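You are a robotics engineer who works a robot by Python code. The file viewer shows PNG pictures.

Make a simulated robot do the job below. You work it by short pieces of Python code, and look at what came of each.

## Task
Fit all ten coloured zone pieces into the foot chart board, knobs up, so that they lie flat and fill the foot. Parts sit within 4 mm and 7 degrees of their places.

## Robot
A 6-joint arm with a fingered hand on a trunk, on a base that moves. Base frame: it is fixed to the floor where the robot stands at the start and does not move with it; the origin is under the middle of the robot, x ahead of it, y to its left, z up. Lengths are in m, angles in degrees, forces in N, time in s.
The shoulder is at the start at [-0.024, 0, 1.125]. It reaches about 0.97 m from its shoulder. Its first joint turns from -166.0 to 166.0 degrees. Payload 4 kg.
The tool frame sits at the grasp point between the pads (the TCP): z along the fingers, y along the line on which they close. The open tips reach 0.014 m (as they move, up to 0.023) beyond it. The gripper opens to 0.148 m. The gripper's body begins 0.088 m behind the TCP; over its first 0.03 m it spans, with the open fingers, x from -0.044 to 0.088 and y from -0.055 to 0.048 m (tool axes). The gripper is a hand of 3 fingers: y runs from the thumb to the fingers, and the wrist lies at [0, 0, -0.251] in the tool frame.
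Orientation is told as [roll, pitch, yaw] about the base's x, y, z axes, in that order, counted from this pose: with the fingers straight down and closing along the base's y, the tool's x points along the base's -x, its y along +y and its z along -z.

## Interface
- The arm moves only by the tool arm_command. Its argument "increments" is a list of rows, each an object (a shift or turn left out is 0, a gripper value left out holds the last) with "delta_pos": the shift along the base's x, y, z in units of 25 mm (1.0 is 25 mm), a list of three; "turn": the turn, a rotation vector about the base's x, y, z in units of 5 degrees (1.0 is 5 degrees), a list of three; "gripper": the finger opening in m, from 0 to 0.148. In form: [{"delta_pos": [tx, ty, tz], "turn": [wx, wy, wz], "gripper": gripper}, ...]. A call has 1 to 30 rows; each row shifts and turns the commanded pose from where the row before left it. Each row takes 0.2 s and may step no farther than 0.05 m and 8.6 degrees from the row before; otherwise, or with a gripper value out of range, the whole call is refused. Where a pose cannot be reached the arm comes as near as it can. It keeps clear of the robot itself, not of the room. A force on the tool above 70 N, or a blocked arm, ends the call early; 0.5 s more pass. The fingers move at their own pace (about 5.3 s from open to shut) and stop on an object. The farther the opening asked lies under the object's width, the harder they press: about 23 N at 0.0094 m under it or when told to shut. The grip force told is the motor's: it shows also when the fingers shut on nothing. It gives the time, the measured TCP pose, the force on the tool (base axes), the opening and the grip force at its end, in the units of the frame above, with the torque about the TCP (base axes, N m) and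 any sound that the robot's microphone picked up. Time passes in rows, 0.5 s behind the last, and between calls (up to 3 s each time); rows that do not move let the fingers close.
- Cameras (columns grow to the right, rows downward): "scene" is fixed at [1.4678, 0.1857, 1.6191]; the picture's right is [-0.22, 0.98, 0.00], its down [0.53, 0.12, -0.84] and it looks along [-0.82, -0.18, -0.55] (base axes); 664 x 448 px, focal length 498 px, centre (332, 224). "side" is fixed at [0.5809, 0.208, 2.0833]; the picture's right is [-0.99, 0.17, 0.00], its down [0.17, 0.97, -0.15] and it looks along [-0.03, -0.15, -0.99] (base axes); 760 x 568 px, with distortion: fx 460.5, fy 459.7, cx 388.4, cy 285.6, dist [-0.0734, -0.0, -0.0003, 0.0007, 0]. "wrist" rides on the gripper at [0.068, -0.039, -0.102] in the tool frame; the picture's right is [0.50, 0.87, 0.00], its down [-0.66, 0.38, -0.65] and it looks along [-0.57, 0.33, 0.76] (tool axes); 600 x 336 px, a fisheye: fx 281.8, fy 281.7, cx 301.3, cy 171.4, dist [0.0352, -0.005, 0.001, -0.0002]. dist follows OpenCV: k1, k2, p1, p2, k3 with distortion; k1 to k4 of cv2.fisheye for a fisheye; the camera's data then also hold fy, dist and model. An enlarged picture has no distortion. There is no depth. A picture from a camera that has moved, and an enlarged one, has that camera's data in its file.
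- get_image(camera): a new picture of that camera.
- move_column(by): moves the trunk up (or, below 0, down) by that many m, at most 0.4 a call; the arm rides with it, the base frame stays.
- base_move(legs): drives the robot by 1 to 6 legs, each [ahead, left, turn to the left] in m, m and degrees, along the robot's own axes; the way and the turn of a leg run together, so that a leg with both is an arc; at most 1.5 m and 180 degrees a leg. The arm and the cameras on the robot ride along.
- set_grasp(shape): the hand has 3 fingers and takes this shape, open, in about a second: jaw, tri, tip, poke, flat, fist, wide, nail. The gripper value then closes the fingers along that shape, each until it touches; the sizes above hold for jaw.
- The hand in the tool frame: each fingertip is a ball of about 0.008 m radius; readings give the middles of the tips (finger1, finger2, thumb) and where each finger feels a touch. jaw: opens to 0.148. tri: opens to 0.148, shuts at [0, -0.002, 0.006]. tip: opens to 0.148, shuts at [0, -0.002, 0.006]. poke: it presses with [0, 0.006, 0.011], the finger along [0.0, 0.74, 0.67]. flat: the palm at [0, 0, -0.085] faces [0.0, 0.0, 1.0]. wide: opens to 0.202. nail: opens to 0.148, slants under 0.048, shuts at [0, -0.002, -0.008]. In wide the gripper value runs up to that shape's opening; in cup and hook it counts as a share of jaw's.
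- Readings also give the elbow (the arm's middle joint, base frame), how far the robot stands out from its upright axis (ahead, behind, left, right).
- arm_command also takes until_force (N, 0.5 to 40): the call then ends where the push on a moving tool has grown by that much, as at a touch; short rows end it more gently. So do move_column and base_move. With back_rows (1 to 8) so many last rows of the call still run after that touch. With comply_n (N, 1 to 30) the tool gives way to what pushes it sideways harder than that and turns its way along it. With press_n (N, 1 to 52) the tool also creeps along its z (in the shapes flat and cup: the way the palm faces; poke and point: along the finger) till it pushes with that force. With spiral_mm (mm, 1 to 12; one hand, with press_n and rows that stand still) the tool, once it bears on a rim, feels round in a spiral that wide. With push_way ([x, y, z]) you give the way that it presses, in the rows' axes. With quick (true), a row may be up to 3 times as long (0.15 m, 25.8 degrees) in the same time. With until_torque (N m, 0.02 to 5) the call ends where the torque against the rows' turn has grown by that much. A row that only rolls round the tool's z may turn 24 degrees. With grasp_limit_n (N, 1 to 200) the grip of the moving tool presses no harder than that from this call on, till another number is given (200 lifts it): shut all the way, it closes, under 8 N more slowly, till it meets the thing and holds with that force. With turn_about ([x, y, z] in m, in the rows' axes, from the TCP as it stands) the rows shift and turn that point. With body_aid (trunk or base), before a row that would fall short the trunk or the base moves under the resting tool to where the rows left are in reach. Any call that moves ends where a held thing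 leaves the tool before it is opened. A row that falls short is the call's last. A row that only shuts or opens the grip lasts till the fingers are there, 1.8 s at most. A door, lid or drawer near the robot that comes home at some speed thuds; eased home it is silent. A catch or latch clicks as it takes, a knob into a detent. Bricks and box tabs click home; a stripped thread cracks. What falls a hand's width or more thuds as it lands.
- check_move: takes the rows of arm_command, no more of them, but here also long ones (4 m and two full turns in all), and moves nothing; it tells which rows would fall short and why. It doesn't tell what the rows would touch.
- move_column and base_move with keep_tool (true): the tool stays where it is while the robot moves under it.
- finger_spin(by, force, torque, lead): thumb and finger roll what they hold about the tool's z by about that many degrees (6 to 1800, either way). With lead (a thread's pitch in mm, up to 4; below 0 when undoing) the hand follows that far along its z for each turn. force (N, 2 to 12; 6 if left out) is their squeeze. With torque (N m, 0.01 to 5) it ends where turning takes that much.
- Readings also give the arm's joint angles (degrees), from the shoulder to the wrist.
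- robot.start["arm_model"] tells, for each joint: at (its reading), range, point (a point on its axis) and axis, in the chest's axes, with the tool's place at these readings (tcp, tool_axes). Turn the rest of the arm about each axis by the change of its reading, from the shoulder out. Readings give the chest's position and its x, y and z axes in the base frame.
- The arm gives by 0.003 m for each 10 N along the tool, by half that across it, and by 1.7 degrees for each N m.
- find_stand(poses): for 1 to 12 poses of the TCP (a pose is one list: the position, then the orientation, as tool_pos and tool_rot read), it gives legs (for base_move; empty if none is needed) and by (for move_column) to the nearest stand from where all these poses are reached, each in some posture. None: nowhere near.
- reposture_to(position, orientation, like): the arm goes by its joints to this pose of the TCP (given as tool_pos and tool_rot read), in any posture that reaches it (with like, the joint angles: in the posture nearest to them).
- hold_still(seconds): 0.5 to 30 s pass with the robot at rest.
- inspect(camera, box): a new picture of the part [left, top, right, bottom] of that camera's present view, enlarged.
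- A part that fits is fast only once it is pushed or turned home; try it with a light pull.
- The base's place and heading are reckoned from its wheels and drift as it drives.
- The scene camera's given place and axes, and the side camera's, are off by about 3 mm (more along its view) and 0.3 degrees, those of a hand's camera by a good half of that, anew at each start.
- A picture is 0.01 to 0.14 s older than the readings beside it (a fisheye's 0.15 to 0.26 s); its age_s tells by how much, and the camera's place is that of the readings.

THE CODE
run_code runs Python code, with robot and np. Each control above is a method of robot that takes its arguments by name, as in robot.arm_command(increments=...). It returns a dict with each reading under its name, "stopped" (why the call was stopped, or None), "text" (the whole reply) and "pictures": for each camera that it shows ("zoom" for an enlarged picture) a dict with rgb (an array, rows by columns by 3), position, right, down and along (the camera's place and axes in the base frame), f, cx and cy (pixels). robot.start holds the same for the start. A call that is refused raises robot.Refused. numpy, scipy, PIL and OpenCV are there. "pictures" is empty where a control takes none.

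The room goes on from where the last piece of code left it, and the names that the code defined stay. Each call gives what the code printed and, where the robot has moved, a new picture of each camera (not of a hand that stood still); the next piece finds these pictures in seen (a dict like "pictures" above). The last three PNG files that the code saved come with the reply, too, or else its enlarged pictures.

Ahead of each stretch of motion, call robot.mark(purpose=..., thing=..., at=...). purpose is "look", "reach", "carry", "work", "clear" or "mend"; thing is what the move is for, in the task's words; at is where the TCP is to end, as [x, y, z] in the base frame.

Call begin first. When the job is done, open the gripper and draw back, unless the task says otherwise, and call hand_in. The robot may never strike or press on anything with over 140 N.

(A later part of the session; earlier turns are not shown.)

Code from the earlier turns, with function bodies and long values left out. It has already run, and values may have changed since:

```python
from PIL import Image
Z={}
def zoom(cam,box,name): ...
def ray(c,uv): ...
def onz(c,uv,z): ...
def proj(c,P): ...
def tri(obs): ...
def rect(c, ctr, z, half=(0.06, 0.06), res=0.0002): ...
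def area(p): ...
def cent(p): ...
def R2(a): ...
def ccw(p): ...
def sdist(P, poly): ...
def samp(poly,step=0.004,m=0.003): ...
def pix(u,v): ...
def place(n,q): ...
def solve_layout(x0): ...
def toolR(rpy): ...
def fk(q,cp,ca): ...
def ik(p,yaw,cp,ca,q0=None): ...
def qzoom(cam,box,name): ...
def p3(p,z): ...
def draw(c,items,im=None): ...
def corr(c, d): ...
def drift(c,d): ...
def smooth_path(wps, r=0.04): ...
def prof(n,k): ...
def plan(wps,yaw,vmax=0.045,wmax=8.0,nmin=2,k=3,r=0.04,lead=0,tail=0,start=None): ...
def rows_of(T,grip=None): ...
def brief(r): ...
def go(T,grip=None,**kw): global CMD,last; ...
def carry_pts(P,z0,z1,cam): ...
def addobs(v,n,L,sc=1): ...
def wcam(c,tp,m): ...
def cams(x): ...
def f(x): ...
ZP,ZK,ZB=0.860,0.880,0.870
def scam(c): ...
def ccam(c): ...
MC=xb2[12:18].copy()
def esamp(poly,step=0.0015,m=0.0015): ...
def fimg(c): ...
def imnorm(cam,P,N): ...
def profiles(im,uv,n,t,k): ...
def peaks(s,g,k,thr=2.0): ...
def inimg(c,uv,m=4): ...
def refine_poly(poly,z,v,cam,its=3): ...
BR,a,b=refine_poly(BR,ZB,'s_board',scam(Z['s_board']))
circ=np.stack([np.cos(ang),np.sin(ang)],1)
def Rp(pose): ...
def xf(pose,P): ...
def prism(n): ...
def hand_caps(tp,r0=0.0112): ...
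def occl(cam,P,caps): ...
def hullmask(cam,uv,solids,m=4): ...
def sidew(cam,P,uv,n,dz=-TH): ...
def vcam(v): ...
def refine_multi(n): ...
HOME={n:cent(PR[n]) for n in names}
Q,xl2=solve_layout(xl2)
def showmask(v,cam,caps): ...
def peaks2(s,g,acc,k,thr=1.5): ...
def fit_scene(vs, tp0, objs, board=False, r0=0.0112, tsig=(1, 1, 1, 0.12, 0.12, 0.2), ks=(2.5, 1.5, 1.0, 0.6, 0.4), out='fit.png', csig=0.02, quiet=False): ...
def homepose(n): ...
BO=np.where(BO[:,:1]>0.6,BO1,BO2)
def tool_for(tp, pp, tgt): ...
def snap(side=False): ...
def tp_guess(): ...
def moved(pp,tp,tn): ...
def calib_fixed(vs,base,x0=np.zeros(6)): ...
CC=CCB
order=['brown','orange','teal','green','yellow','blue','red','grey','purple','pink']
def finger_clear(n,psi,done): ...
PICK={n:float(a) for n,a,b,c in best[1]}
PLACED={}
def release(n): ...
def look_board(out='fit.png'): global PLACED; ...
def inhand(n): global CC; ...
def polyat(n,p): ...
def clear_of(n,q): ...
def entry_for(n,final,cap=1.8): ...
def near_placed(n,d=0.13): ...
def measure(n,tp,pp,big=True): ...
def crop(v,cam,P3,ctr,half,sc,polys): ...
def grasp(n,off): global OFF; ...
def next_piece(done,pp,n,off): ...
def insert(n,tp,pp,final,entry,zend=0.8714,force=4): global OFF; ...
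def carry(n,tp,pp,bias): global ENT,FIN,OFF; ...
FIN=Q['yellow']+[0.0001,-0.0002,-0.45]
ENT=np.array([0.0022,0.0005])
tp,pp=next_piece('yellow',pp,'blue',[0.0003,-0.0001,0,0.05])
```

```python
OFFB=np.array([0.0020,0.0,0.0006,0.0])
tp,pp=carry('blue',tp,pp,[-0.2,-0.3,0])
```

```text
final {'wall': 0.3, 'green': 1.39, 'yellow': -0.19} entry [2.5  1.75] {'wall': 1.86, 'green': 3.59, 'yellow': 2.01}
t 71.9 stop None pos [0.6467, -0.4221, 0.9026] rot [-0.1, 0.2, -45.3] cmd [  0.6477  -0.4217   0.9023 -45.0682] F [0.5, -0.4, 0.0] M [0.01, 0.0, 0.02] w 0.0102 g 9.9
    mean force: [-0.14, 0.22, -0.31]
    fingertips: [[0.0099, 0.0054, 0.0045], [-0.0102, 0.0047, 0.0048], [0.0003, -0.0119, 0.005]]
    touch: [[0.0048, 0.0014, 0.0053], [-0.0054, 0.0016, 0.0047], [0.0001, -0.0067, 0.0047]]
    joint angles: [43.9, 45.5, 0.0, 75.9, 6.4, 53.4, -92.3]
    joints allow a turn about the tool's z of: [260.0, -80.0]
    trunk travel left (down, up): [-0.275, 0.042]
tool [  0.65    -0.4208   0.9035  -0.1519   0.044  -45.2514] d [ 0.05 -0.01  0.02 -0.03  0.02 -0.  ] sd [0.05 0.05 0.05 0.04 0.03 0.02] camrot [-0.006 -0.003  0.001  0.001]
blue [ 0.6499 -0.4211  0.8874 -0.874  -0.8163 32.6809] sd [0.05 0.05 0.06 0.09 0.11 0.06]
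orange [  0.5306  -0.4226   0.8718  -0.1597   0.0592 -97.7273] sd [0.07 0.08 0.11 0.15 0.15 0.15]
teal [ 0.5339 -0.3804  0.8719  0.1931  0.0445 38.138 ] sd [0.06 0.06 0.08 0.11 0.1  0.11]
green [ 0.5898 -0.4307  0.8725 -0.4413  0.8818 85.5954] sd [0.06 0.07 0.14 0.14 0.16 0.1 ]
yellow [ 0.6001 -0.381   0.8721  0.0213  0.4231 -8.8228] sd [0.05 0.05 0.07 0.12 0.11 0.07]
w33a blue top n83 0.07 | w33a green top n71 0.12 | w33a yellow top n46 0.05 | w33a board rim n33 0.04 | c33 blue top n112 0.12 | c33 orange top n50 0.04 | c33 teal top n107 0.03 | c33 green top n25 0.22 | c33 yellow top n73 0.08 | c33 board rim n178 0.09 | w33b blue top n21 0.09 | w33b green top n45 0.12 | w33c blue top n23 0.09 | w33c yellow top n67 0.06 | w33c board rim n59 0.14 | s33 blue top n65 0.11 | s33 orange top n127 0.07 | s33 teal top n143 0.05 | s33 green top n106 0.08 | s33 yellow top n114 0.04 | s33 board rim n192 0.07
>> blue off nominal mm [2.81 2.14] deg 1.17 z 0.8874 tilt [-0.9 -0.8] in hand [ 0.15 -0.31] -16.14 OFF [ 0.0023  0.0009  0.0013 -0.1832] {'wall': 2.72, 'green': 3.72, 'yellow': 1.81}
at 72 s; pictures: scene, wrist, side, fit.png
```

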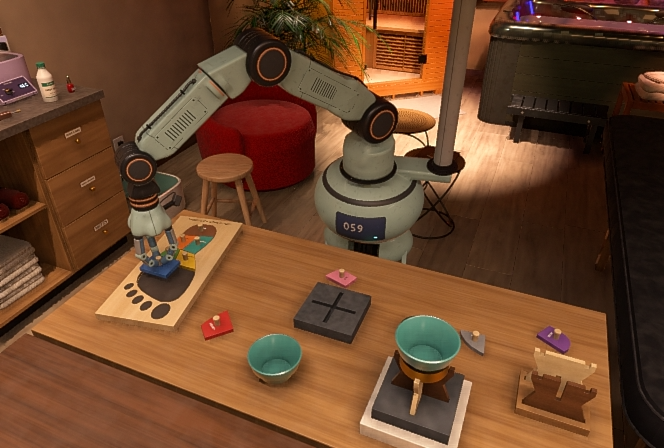

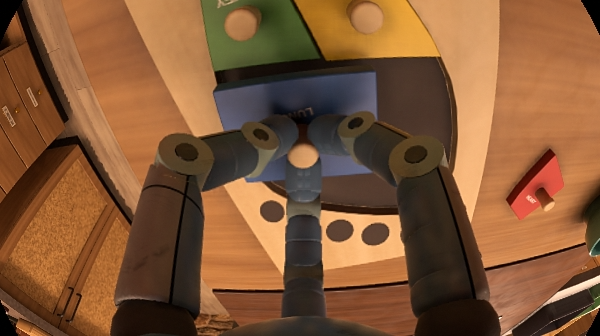

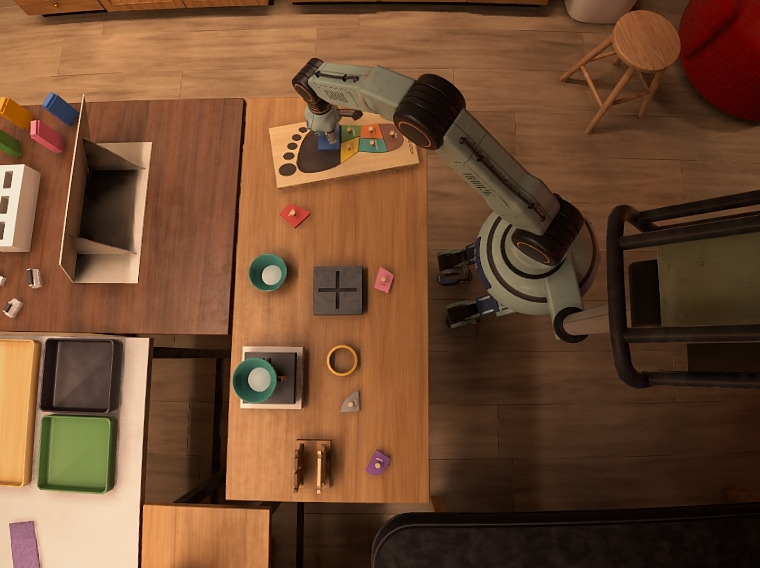

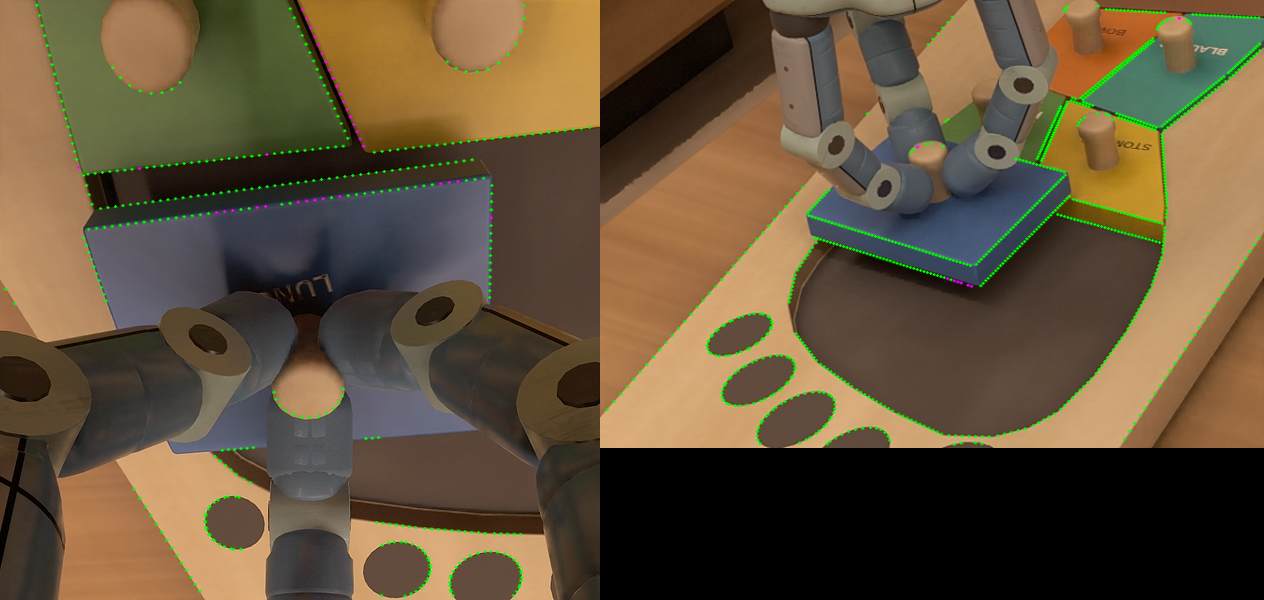

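```python
tp,pp=insert('blue',tp,pp,FIN+[-0.0002,0,0],ENT+[0.0004,0.0002],zend=0.8716)
```

```text
shift mm/deg [-0.41 -0.37 -3.58 -1.17] [ -3.31  -2.32 -15.78  -1.17]
t 73.2 stop None pos [0.6432, -0.4237, 0.8877] rot [-0.1, 0.0, -46.2] cmd [  0.6444  -0.424    0.8865 -46.2416] F [0.3, -0.2, 3.5] M [0.0, 0.01, 0.02] w 0.0101 g 10.2
    fingertips: [[0.0082, 0.0047, 0.0052], [-0.0102, 0.0047, 0.0048], [0.0003, -0.0119, 0.005]]
    touch: [[0.0049, 0.002, 0.0049], [-0.0047, 0.0018, 0.0036], [-0.0005, -0.0059, 0.0051]]
    joint angles: [44.2, 46.8, 0.0, 76.4, 6.6, 51.6, -91.8]
    joints allow a turn about the tool's z of: [260.0, -80.0]
    trunk travel left (down, up): [-0.275, 0.042]
tool [  0.6467  -0.4229   0.8885  -0.0709   0.0164 -46.2367] d [-0.26  0.03 -0.03  0.06 -0.06 -0.05] sd [0.05 0.05 0.05 0.04 0.03 0.03] camrot [-0.006 -0.001  0.001 -0.001]
blue [ 0.6463 -0.4232  0.872  -0.0724  0.2131 30.8722] sd [0.05 0.05 0.07 0.09 0.14 0.07]
orange [  0.5305  -0.4225   0.8718  -0.1804   0.079  -97.809 ] sd [0.07 0.08 0.11 0.15 0.16 0.16]
teal [ 0.5338 -0.3805  0.8717  0.2116  0.2911 37.8803] sd [0.07 0.07 0.09 0.11 0.11 0.12]
green [ 0.5896 -0.4307  0.8726 -0.3236  0.8446 85.4781] sd [0.06 0.07 0.12 0.14 0.15 0.09]
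yellow [ 0.5991 -0.3812  0.8722 -0.0472  0.4006 -9.5637] sd [0.05 0.05 0.06 0.11 0.11 0.07]
w34a blue top n81 0.11 | w34a green top n78 0.07 | w34a yellow top n45 0.05 | w34a board rim n40 0.07 | c34 blue top n111 0.09 | c34 orange top n47 0.04 | c34 teal top n103 0.05 | c34 green top n15 0.23 | c34 yellow top n69 0.09 | c34 board rim n180 0.08 | w34b blue top n22 0.18 | w34b green top n47 0.09 | w34c blue top n23 0.17 | w34c yellow top n71 0.05 | w34c board rim n63 0.26 | s34 blue top n65 0.05 | s34 orange top n127 0.09 | s34 teal top n143 0.07 | s34 green top n98 0.08 | s34 yellow top n114 0.06 | s34 board rim n193 0.09
>> blue off nominal mm [-0.82  0.09] deg -0.64 z 0.8720 tilt [-0.1  0.2] in hand [-0.06 -0.43] -16.52 OFF [0.0023 0.0011 0.002  0.0048] {'wall': 0.63, 'green': 0.48, 'yellow': -0.67}
at 73 s; pictures: scene, wrist, side, fit.png
```

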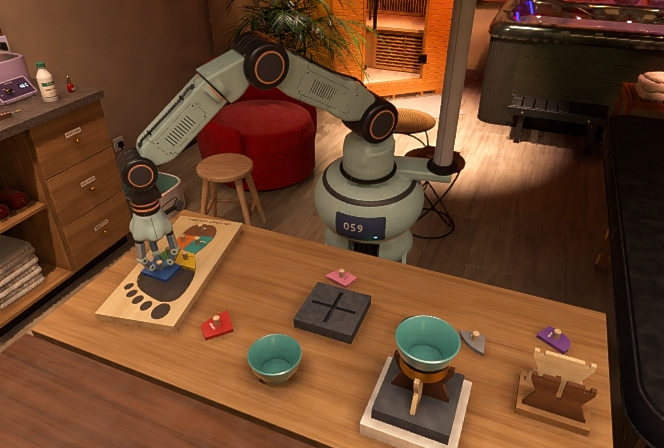

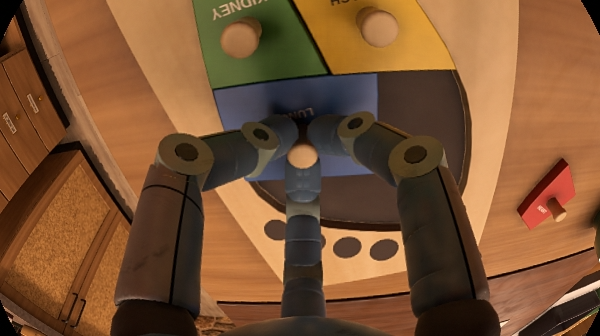

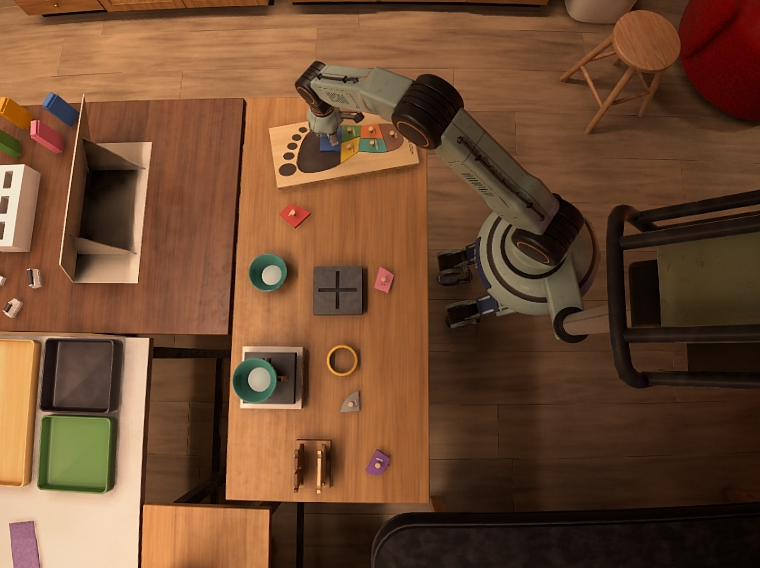

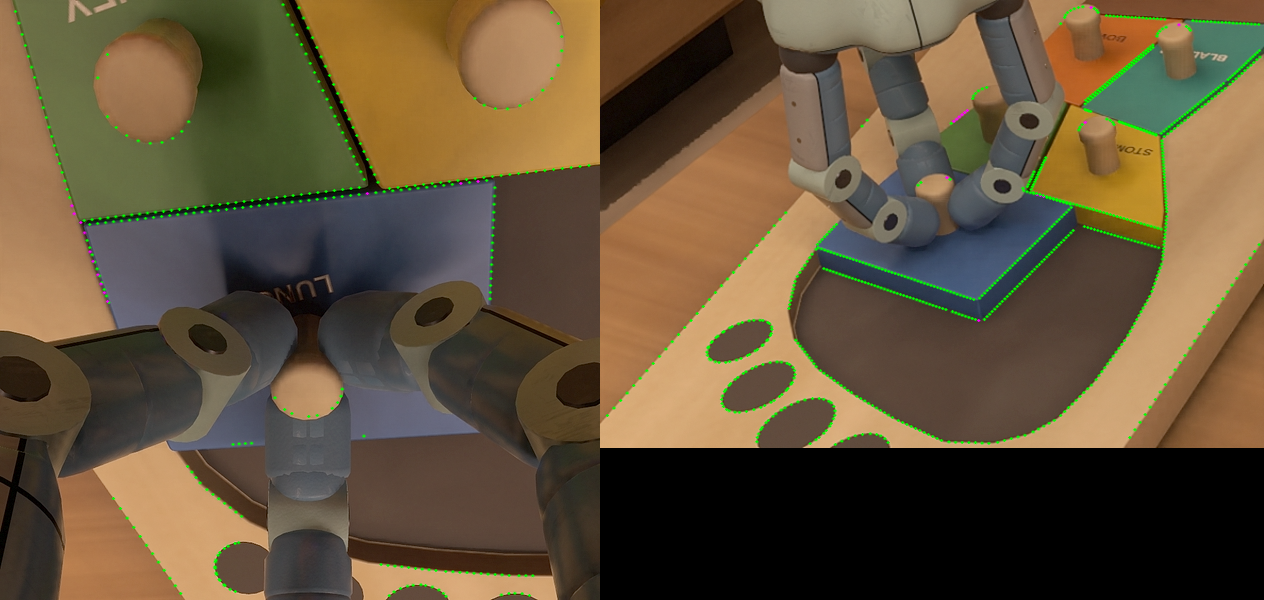

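```python
PLACED['yellow']=np.array([0.5991,-0.3812,0.872,0,0,-9.56]);PLACED['brown']=np.array([0.4744,-0.3994,0.872,0,0,-81.2])
tp,pp=next_piece('blue',pp,'red',[0.0014,0.0006,0,0.0])
```

```text
t 75.0 stop None pos [0.6432, -0.4243, 0.9156] rot [-0.1, 0.0, -46.2] cmd [  0.6444  -0.424    0.9145 -46.2416] F [0.7, -0.5, -0.4] M [0.03, -0.04, 0.0] w 0.0255 g 0.0
    fingertips: [[0.0167, 0.0094, 0.006], [-0.0173, 0.0102, 0.0054], [-0.0005, -0.0198, 0.0052]]
    joint angles: [44.5, 44.4, 0.0, 76.0, 6.4, 54.4, -91.6]
    joints allow a turn about the tool's z of: [260.0, -80.0]
    trunk travel left (down, up): [-0.275, 0.042]
t 79.0 stop None pos [0.7771, -0.2213, 0.8765] rot [0.0, 0.0, -40.1] cmd [  0.7786  -0.221    0.8768 -40.    ] F [0.2, 0.2, 0.0] M [0.01, -0.02, 0.0] w 0.0109 g 10.6
    mean force: [-0.01, 0.21, -0.18]
    fingertips: [[0.0091, 0.0044, 0.0045], [-0.01, 0.0056, 0.0055], [0.0003, -0.0109, 0.0052]]
    touch: [[0.0052, 0.003, 0.0053], [-0.0045, 0.0025, 0.0042], [0.0001, -0.0062, 0.0038]]
    joint angles: [21.2, 46.6, 0.0, 75.3, 3.6, 51.0, -73.1]
    joints allow a turn about the tool's z of: [240.0, -100.0]
    trunk travel left (down, up): [-0.275, 0.042]
brown   off mm [-0.64  0.31] deg -1.18 z 0.8720 tilt [0.7 0.4]
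orange  off mm [-0.43 -0.41] deg -0.29 z 0.8715 tilt [-0.3  0.3]
teal    off mm [-0.13 -0.14] deg -0.13 z 0.8719 tilt [0.3 0.4]
green   off mm [-0.91 -0.26] deg -0.43 z 0.8718 tilt [-0.2  0.6]
yellow  off mm [0.15 0.47] deg -1.23 z 0.8721 tilt [-0.2  0.4]
blue    off mm [-1.1  -0.33] deg -0.58 z 0.8715 tilt [-0.  0.]
tool [  0.779   -0.2202   0.877    0.0165  -0.0769 -40.0439] d [-1.01  0.23  0.22  0.02 -0.03 -0.04] sd [0.72 0.49 0.72 0.15 0.14 0.17] camrot [-0.008 -0.002 -0.    -0.   ]
red [ 0.779  -0.2204  0.8614 -0.7182  0.7055  1.0902] sd [0.71 0.49 0.7  0.24 0.24 0.2 ]
w36a red top n55 0.05 | c36 red top n62 0.04
in hand [ 0.1  -0.18] dz -15.6 off [ 0.0004  0.0008  0.0002 -0.0439]
at 79 s; pictures: scene, wrist, side, fb.png, fit.png
```

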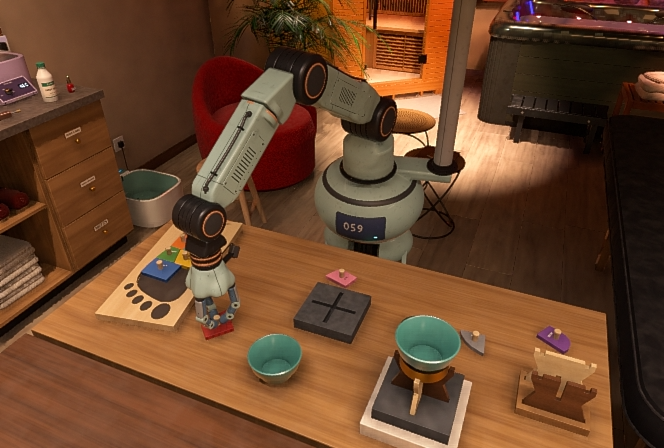

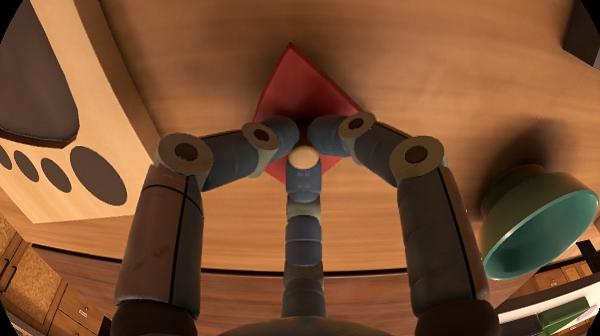

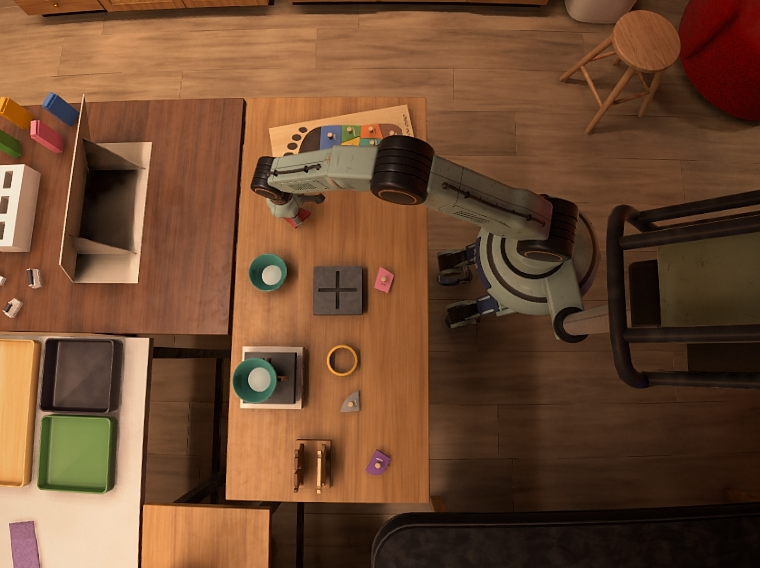

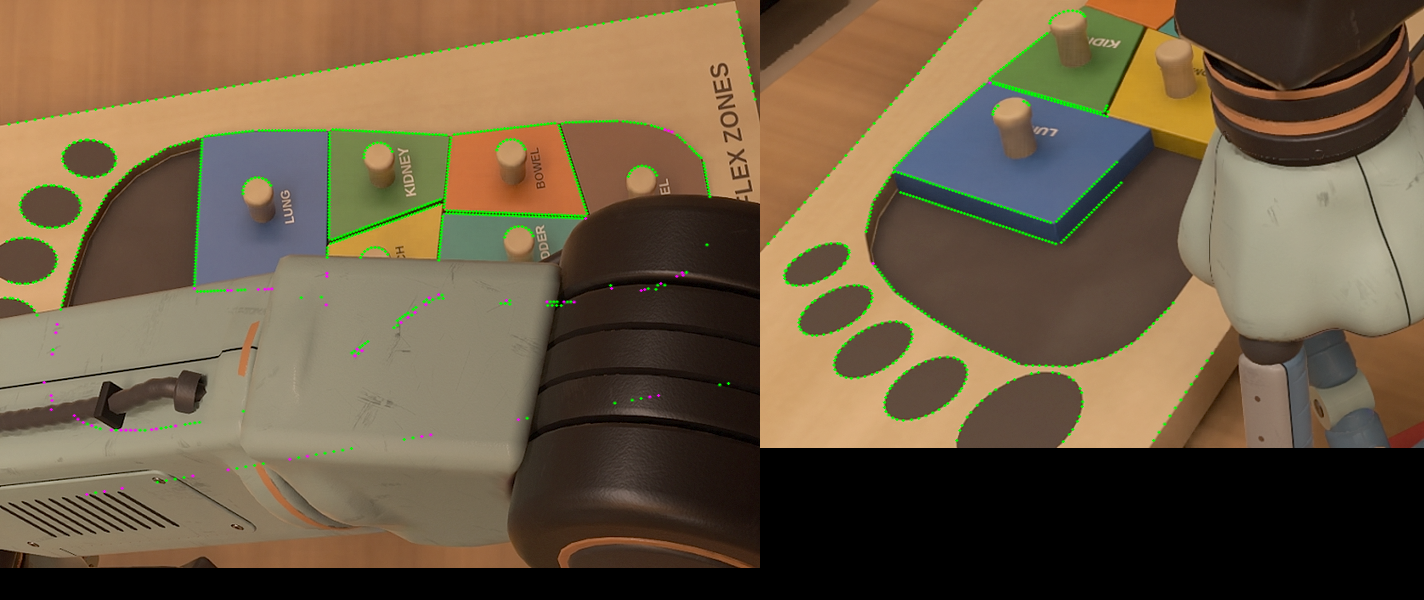

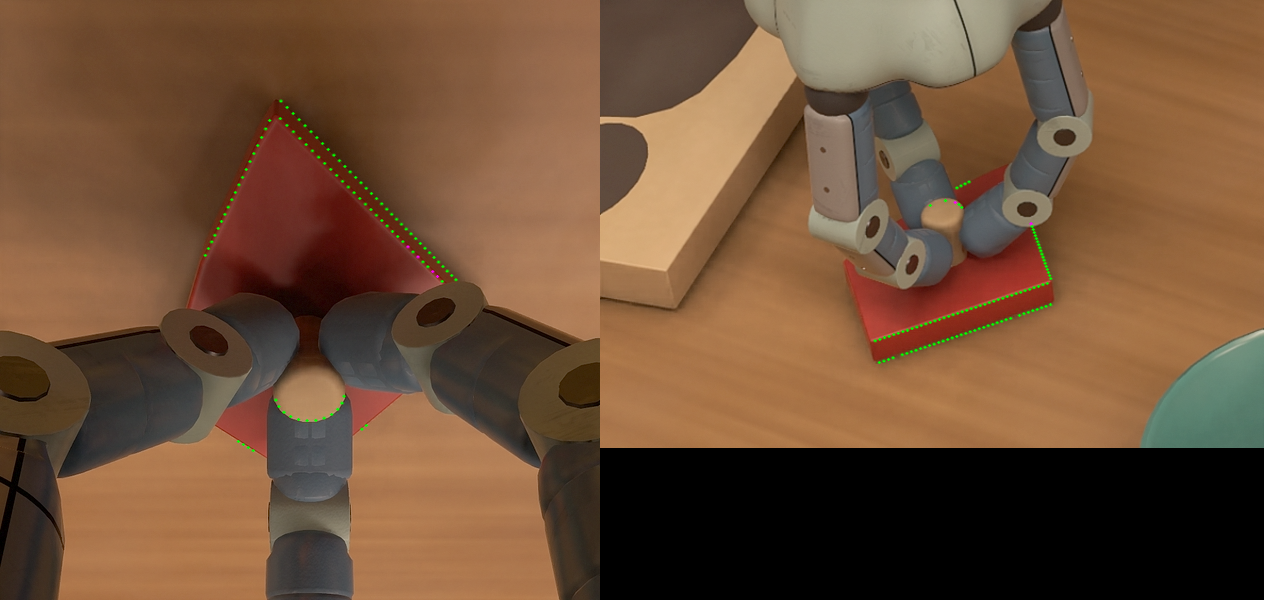

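```python
PLACED['yellow']=np.array([0.5990,-0.3813,0.872,0,0,-9.6])
OFFB=np.array([0.0018,0.0008,0.0008,0.0])
tp,pp=carry('red',tp,pp,[-0.1,-0.3,-0.4])
```

```text
final {'wall': 0.78, 'yellow': 0.7, 'blue': 1.41} entry [ 2.5 -0.5] {'wall': 1.26, 'yellow': 3.24, 'blue': 1.25}
t 84.5 stop None pos [0.6599, -0.3601, 0.9018] rot [-0.3, 0.2, -176.8] cmd [   0.6611   -0.3605    0.9018 -176.9642] F [-0.3, 0.4, 0.3] M [0.0, -0.01, -0.04] w 0.0109 g 10.2
    mean force: [0.31, -0.26, -0.63]
    fingertips: [[0.0089, 0.0052, 0.0051], [-0.0106, 0.0049, 0.004], [-0.0009, -0.0117, 0.0056]]
    touch: [[0.0049, 0.0034, 0.0032], [-0.0056, 0.0031, 0.0043], [0.0001, -0.0059, 0.0034]]
    joint angles: [38.9, 40.9, 0.0, 84.6, 6.7, 48.7, 43.8]
    joints allow a turn about the tool's z of: [120.0, -210.0]
    trunk travel left (down, up): [-0.275, 0.042]
tool [   0.662    -0.3596    0.9021   -0.3038    0.059  -176.7612] d [-0.16 -0.04  0.11 -0.08  0.11  0.06] sd [0.05 0.03 0.06 0.04 0.03 0.02] camrot [-0.006 -0.002  0.    -0.002]
red [   0.6618   -0.359     0.8861    0.9679    0.6927 -136.8644] sd [0.06 0.07 0.12 0.18 0.22 0.09]
teal [ 0.5337 -0.3805  0.8717  0.3111  0.2234 37.8957] sd [0.07 0.08 0.12 0.13 0.15 0.12]
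green [ 0.5895 -0.4308  0.8719 -0.1777  0.5368 85.4288] sd [0.14 0.12 0.15 0.15 0.19 0.19]
yellow [ 0.5988 -0.3815  0.872  -0.0357 -0.0145 -9.7488] sd [0.08 0.07 0.11 0.16 0.17 0.13]
blue [ 0.646  -0.4237  0.8716  0.0929  0.0505 30.8978] sd [0.16 0.17 0.16 0.14 0.11 0.13]
w37a red top n54 0.04 | w37a teal top n37 0.03 | w37a green top n43 0.02 | w37a yellow top n26 0.03 | w37a blue top n43 0.02 | w37a board rim n54 0.05 | c37 red top n85 0.12 | c37 teal top n33 0.08 | c37 blue top n78 0.05 | c37 board rim n149 0.09 | w37b teal top n35 0.06 | w37b board rim n23 0.05 | w37c green top n25 0.03 | w37c blue top n27 0.09 | w37c board rim n58 0.06 | s37 red top n49 0.11 | s37 teal top n143 0.06 | s37 green top n49 0.06 | s37 yellow top n111 0.06 | s37 board rim n147 0.10
>> red off nominal mm [ 1.39 -0.36] deg -1.43 z 0.8861 tilt [1.  0.7] in hand [ 0.13 -0.66] -15.96 OFF [0.0008 0.0009 0.0003 0.203 ] {'wall': 1.32, 'yellow': 1.76, 'blue': 1.28}
at 85 s; pictures: scene, wrist, side, fit.png
```

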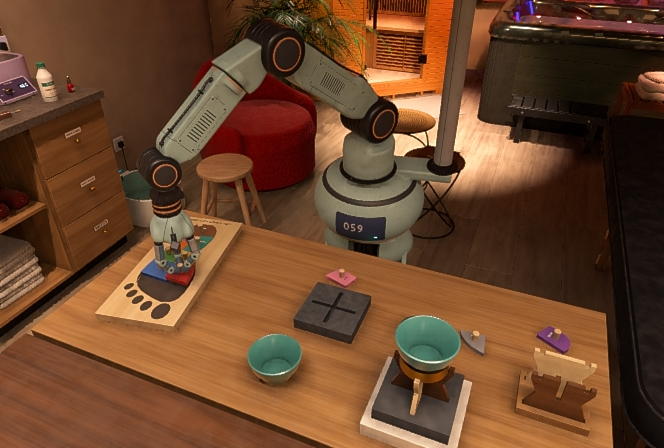

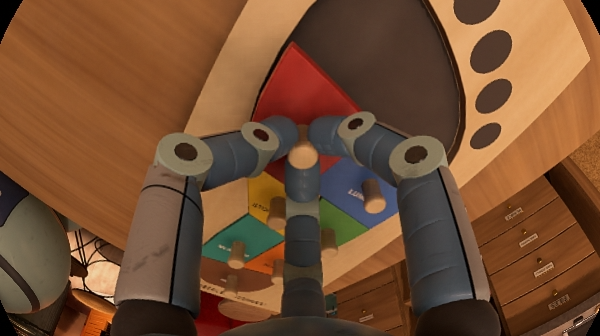

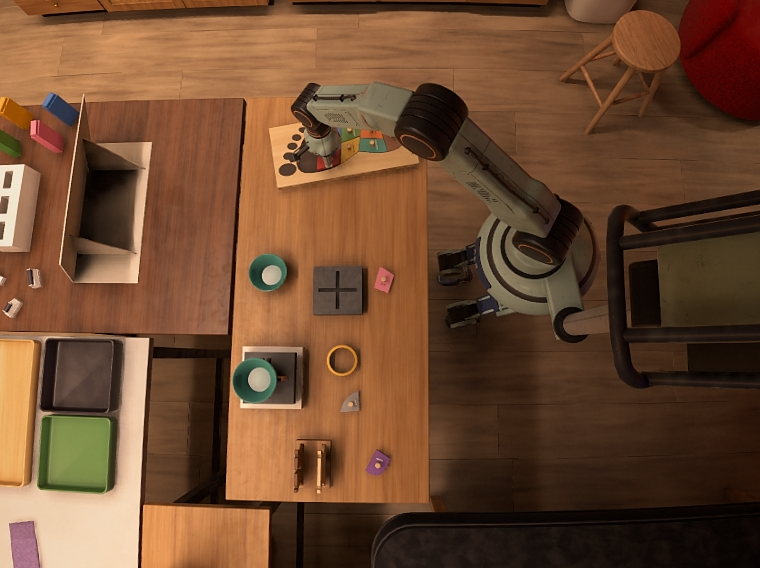

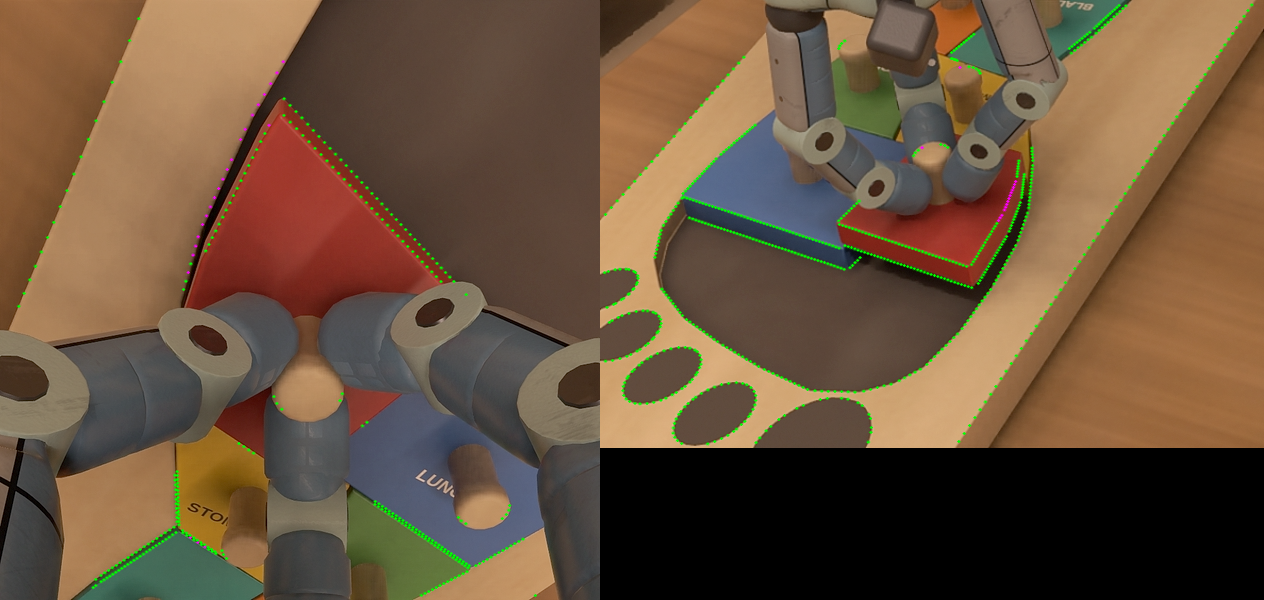

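```python
def rim_res(v,cam,poly,sgn,k=4,step=0.002):
    P,N,I,_=esamp(poly,step);P3=p3(P,ZB);uv,nn,t=imnorm(cam,P3,p3(sgn*N,0));s,g,acc=profiles(fimg(Z[v]),uv,nn,t,k);off,b,ok=peaks2(s,g,acc,k)
    ok&=inimg(cam,uv)&~occl(cam,P3,hand_caps(tp))&(b>8)
    d=((onz(cam,uv+off[:,None]*nn,ZB)-P3)[:,:2]*N).sum(1)*1000
    return {int(i):round(float(np.median(d[ok&(I==i)])),2) for i in np.unique(I[ok]) if (ok&(I==i)).sum()>2}
print({i:tuple(((a+b)/2).round(3).tolist()) for i,(a,b) in enumerate(zip(BR,np.roll(BR,-1,0))) if a[0]>0.6})
for v,cam in [('w37a',wcam(Z['w37a'],tp,MC)),('w37c',wcam(Z['w37c'],tp,MC)),('c37',corr(ccam(Z['c37']),CC)),('c_boardL',corr(ccam(Z['c_boardL']),CC)),('s37',scam(Z['s37'])),('s_board',scam(Z['s_board'])),('s_boardL',scam(Z['s_boardL']))]:
    print(v,rim_res(v,cam,BR,-1),'outer',rim_res(v,cam,BO,1))
```

```text
{7: (0.633, -0.462), 8: (0.657, -0.464), 9: (0.677, -0.463), 10: (0.693, -0.459), 11: (0.708, -0.45), 12: (0.722, -0.436), 13: (0.733, -0.418), 14: (0.742, -0.397), 15: (0.749, -0.376), 16: (0.751, -0.356), 17: (0.746, -0.343), 18: (0.738, -0.335), 19: (0.723, -0.33), 20: (0.7, -0.328), 21: (0.676, -0.33), 22: (0.654, -0.333), 23: (0.632, -0.341), 24: (0.597, -0.358)}
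w37a {6: 1.94, 7: 1.46, 20: -0.37, 21: -0.38, 22: -0.31, 24: 0.03, 25: -0.02} outer {2: -0.0}
w37c {6: 1.91, 7: 1.36, 11: 0.08, 12: 0.01, 13: -0.04, 14: -0.0, 15: -0.02, 16: -0.08, 18: -0.31} outer {0: -0.09}
c37 {5: 0.9, 7: 1.2, 8: 1.07, 9: 0.05, 10: 0.07, 11: 0.15, 12: 0.11, 13: 0.09, 14: 0.09, 15: -0.0, 16: -0.16, 17: -0.17, 18: -0.23, 19: -0.21, 20: -0.15, 21: -0.1, 22: -0.08, 23: -0.02, 24: 0.06, 25: -0.08, 26: -0.02} outer {0: 0.03, 2: 0.22}
c_boardL {7: -0.03, 8: -0.02, 9: -0.01, 10: 0.03, 11: 0.11, 12: 0.09, 13: 0.07, 14: 0.08, 15: -0.0, 16: -0.15, 17: -0.17, 18: -0.19, 19: -0.15, 20: -0.11, 21: -0.11, 22: -0.05, 23: -0.09, 24: -0.12} outer {0: -0.01, 1: 0.29, 2: 0.23}
s37 {4: 0.12, 5: -1.5, 6: -0.85, 13: 0.64, 14: 1.07, 15: -0.01, 16: -0.08, 17: -0.13, 18: -0.15, 19: -0.19, 20: -0.11, 21: -0.13, 22: -0.11, 23: -0.08, 24: -0.02, 25: -0.06, 26: -0.01, 27: -0.09} outer {0: -0.04, 1: -0.03, 2: 0.11}
s_board {0: 0.01, 1: -0.0, 2: -0.01, 3: 0.04, 4: 0.0, 5: -0.01, 6: 0.03, 13: -0.0, 14: 0.01, 15: -0.01, 16: 0.02, 17: -0.0, 18: -0.01, 19: 0.0, 20: 0.0, 21: -0.01, 22: 0.01, 23: -0.01, 24: -0.0, 25: 0.0, 26: 0.0, 27: -0.0, 28: 0.01, 29: -0.01, 30: -0.0, 31: -0.0, 32: -0.01} outer {0: -0.02, 2: 0.17, 3: 0.03}
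s_boardL {3: 0.07, 4: 0.09, 5: 0.06, 6: 0.15, 13: 0.05, 14: 0.08, 15: 0.05, 16: -0.05, 17: -0.16, 18: -0.24, 19: -0.3, 20: -0.25, 21: -0.27, 22: -0.27, 23: -0.24, 24: -0.22, 25: -0.17, 26: -0.12} outer {0: 0.02, 1: -0.0, 2: -0.08}
at 85 s; pictures: none, as the robot has not moved
```

```python
d=np.roll(BR,-1,0)-np.roll(BR,1,0);nv=np.stack([d[:,1],-d[:,0]],1)/np.linalg.norm(d,axis=1,keepdims=True)
for i,a in {16:.07,17:.15,18:.22,19:.25,20:.25,21:.25,22:.22,23:.15,24:.07}.items(): BR[i]-=nv[i]*a/1000
FIN=Q['red']+[-0.0002,-0.0004,-0.7];ENT=np.array([0.002,-0.0002]);print(clear_of('red',FIN),clear_of('red',FIN+[*ENT,0]))
tp,pp=insert('red',tp,pp,FIN,ENT,zend=0.8716)
```

```text
{'wall': 0.81, 'yellow': 0.55, 'blue': 1.35} {'wall': 1.0, 'yellow': 2.56, 'blue': 1.42}
shift mm/deg [ 0.52 -0.37 -2.29  0.73] [ -1.48  -0.17 -14.49   0.73]
t 85.9 stop None pos [0.6591, -0.3612, 0.8875] rot [-0.1, 0.2, -176.3] cmd [   0.6596   -0.3607    0.8873 -176.2298] F [0.6, 0.4, 1.2] M [0.01, -0.03, -0.02] w 0.0105 g 9.6
    fingertips: [[0.01, 0.0044, 0.0048], [-0.0106, 0.0049, 0.004], [-0.0009, -0.0117, 0.0056]]
    touch: [[0.0053, 0.0013, 0.0048], [-0.0047, 0.0034, 0.0034], [-0.0003, -0.0056, 0.0043]]
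    joint angles: [38.8, 42.2, 0.0, 85.0, 6.9, 47.1, 43.1]
    joints allow a turn about the tool's z of: [130.0, -210.0]
    trunk travel left (down, up): [-0.275, 0.042]
tool [   0.6606   -0.3597    0.8884   -0.2726    0.0454 -176.2303] d [-0.04 -0.    0.06 -0.03  0.03  0.02] sd [0.04 0.03 0.05 0.04 0.03 0.02] camrot [-0.006 -0.006  0.002 -0.002]
red [   0.6604   -0.3592    0.8718   -0.0284    0.434  -135.1101] sd [0.05 0.07 0.12 0.2  0.22 0.1 ]
teal [ 0.5337 -0.3807  0.8716  0.409   0.4345 37.7971] sd [0.07 0.07 0.1  0.13 0.12 0.11]
green [ 0.5895 -0.4309  0.8719 -0.1236  0.5233 85.488 ] sd [0.15 0.13 0.15 0.16 0.19 0.2 ]
yellow [ 0.5988 -0.3815  0.872  -0.0427  0.0058 -9.6809] sd [0.09 0.06 0.09 0.16 0.15 0.13]
blue [ 0.646  -0.4239  0.8716  0.0137  0.1054 30.8966] sd [0.16 0.15 0.15 0.09 0.09 0.11]
w38a red top n55 0.04 | w38a teal top n26 0.05 | w38a green top n27 0.01 | w38a yellow top n37 0.04 | w38a blue top n40 0.03 | w38a board rim n57 0.06 | c38 red top n84 0.11 | c38 teal top n27 0.03 | c38 green top n12 0.06 | c38 blue top n101 0.04 | c38 board rim n141 0.08 | w38b teal top n36 0.03 | w38b yellow top n24 0.07 | w38b board rim n36 0.06 | w38c green top n28 0.03 | w38c blue top n28 0.07 | w38c board rim n57 0.06 | s38 red top n47 0.06 | s38 teal top n143 0.05 | s38 green top n44 0.07 | s38 yellow top n98 0.05 | s38 board rim n144 0.06
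>> red off nominal mm [-0.02 -0.59] deg 0.32 z 0.8718 tilt [-0.   0.4] in hand [ 0.15 -0.53] -16.53 OFF [ 0.0009  0.001   0.0011 -0.0004] {'wall': 0.38, 'yellow': 0.68, 'blue': 0.72}
at 86 s; pictures: scene, wrist, side, fit.png
```

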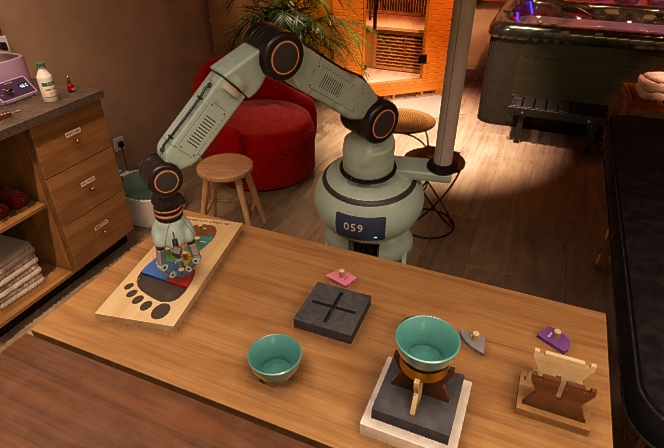

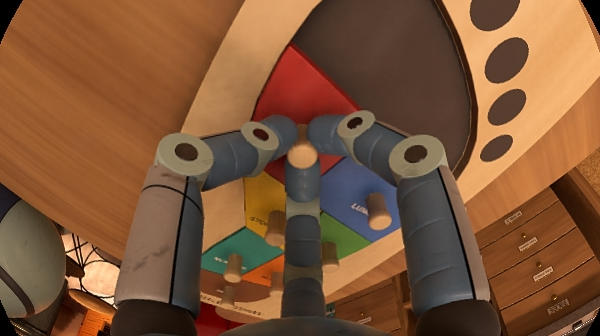

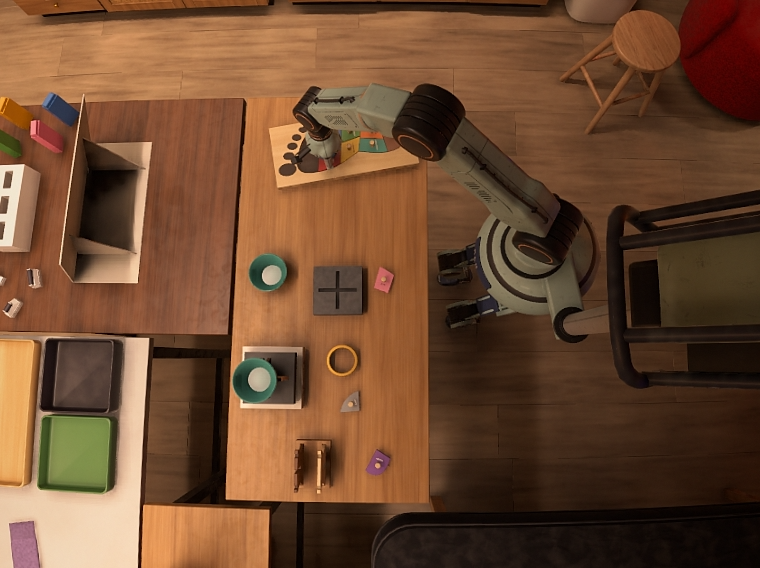

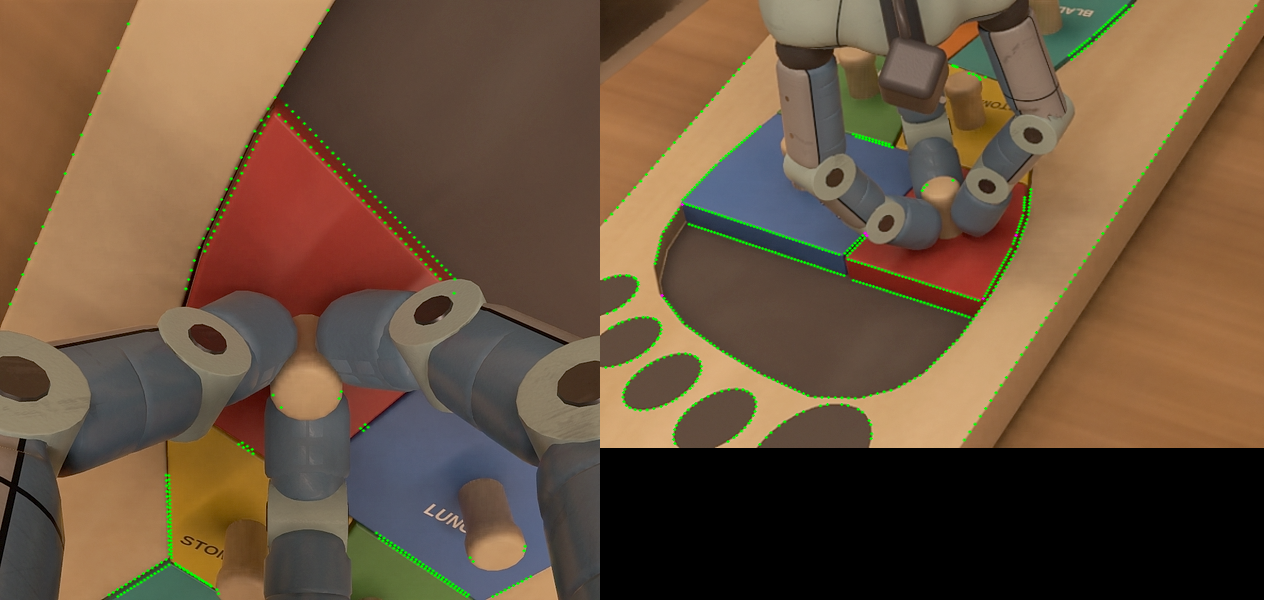

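```python
qzoom('side',[225,340,395,504],'s_rack');qzoom('scene',[440,300,620,440],'c_rack')
o=[]
for v,cam in [('s_rack',scam(Z['s_rack'])),('c_rack',ccam(Z['c_rack']))]:
    it=[]
    for n in('grey','purple'):
        c=np.r_[HOME[n],0.877]+toolR([0,0,PICK[n]])@[0.075,-0.043,-0.11];print(n,c)
        it.append((p3(circ*0.022+c[:2],0.97),(0,255,0)))
    im=draw(cam,it);o.append(np.pad(im,((0,568-im.shape[0]),(0,0),(0,0))))
Image.fromarray(np.hstack(o)).save('t.png')
```

```text
grey [0.7704 0.3637 0.987 ]
purple [0.7289 0.5244 0.987 ]
grey [0.7704 0.3637 0.987 ]
purple [0.7289 0.5244 0.987 ]
at 86 s; pictures: t.png
```

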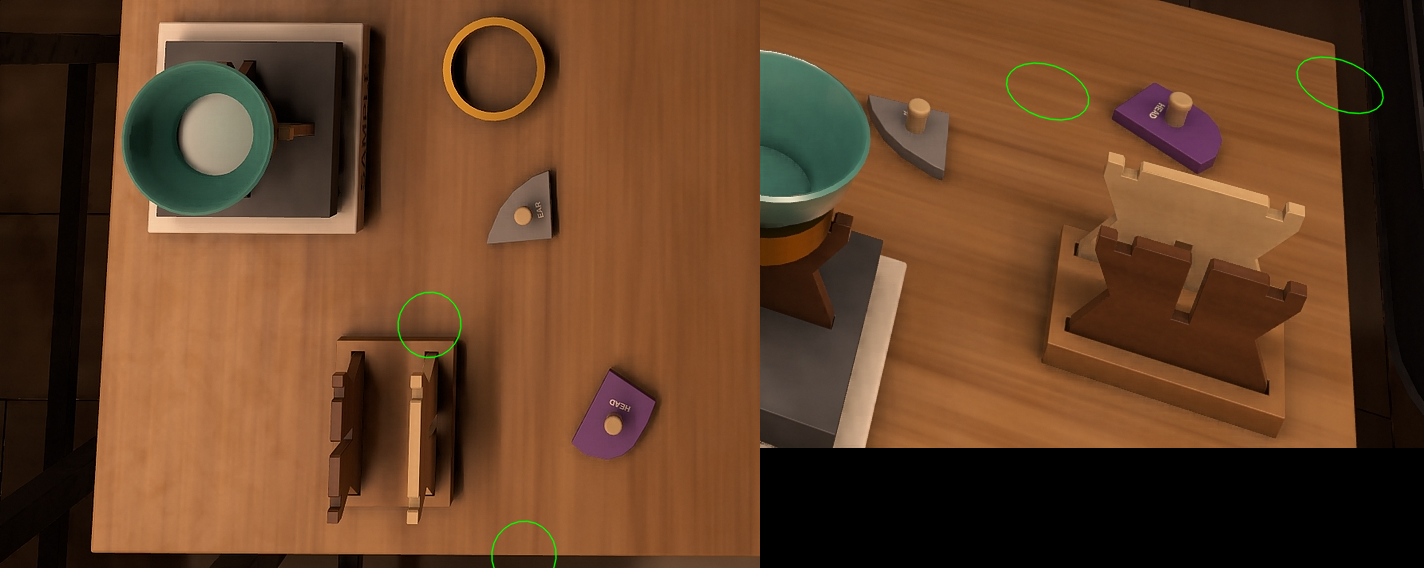

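```python
PICK.update(grey=-48.,purple=-54.,pink=-97.)
for n in('grey','purple','pink'): print(n,PICK[n]+Q[n][2],finger_clear(n,PICK[n]+Q[n][2],order[:order.index(n)]))
tp,pp=next_piece('red',pp,'grey',[-0.0014,-0.0005,0,0.0])
```

```text
grey -52.327763999482514 0.021380344870350433
purple -112.07086108838149 0.016143738895315694
pink 12.143318173020305 0.007471970230079847
t 87.7 stop None pos [0.6588, -0.361, 0.9154] rot [-0.1, 0.2, -176.3] cmd [   0.6596   -0.3607    0.9153 -176.2298] F [-0.7, -0.2, -0.3] M [-0.01, -0.03, -0.03] w 0.0244 g 0.0
    fingertips: [[0.0168, 0.0098, 0.006], [-0.0168, 0.0104, 0.0063], [0.0007, -0.0191, 0.0047]]
    joint angles: [39.1, 39.6, 0.0, 84.5, 6.6, 50.1, 43.3]
    joints allow a turn about the tool's z of: [130.0, -210.0]
    trunk travel left (down, up): [-0.275, 0.042]
t 93.7 stop None pos [0.7038, 0.3111, 0.8774] rot [0.1, -0.1, -48.2] cmd [  0.7044   0.31     0.8768 -48.    ] F [-0.8, 0.1, 0.3] M [-0.03, 0.03, 0.03] w 0.0083 g 10.3
    mean force: [-0.33, 0.19, -0.01]
    fingertips: [[0.0085, 0.0062, 0.0062], [-0.0105, 0.0062, 0.0057], [-0.0004, -0.0117, 0.0044]]
    touch: [[0.004, 0.0019, 0.006], [-0.0061, 0.002, 0.0061], [-0.0004, -0.0057, 0.0053]]
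    joint angles: [-31.9, 43.6, 0.0, 83.0, -5.7, 47.0, -6.1]
    joints allow a turn about the tool's z of: [180.0, -160.0]
    trunk travel left (down, up): [-0.275, 0.042]
brown   off mm [-0.69 -0.19] deg -0.02 z 0.8715 tilt [0.2 0.1]
orange  off mm [-0.43 -0.3 ] deg -0.16 z 0.8717 tilt [ 0. -0.]
teal    off mm [-0.02 -0.48] deg -0.48 z 0.8716 tilt [0.3 0.5]
green   off mm [-0.9  -0.11] deg -0.59 z 0.8720 tilt [-0.3  0.6]
yellow  off mm [0.02 0.25] deg -0.93 z 0.8718 tilt [0.1 0.2]
blue    off mm [-1.08 -0.45] deg -0.56 z 0.8717 tilt [-0.   0.1]
red     off mm [-0.07 -0.35] deg 0.04 z 0.8722 tilt [0.1 0.8]
tool [  0.7024   0.3104   0.8771   0.0264  -0.0308 -48.0948] d [-0.58  0.91  0.26  0.03  0.02 -0.09] sd [0.79 0.39 0.74 0.15 0.15 0.18] camrot [-0.002 -0.004  0.    -0.   ]
grey [ 0.7029  0.3093  0.8601  0.7779  1.4807 -1.3492] sd [0.73 0.37 0.69 0.34 0.28 0.15]
w40a grey top n36 0.05 | c40 grey top n74 0.08
in hand [ 1.12 -0.42] dz -16.96 off [-0.002   0.0004  0.0003 -0.0948]
at 94 s; pictures: scene, wrist, side, fb.png, fit.png
```

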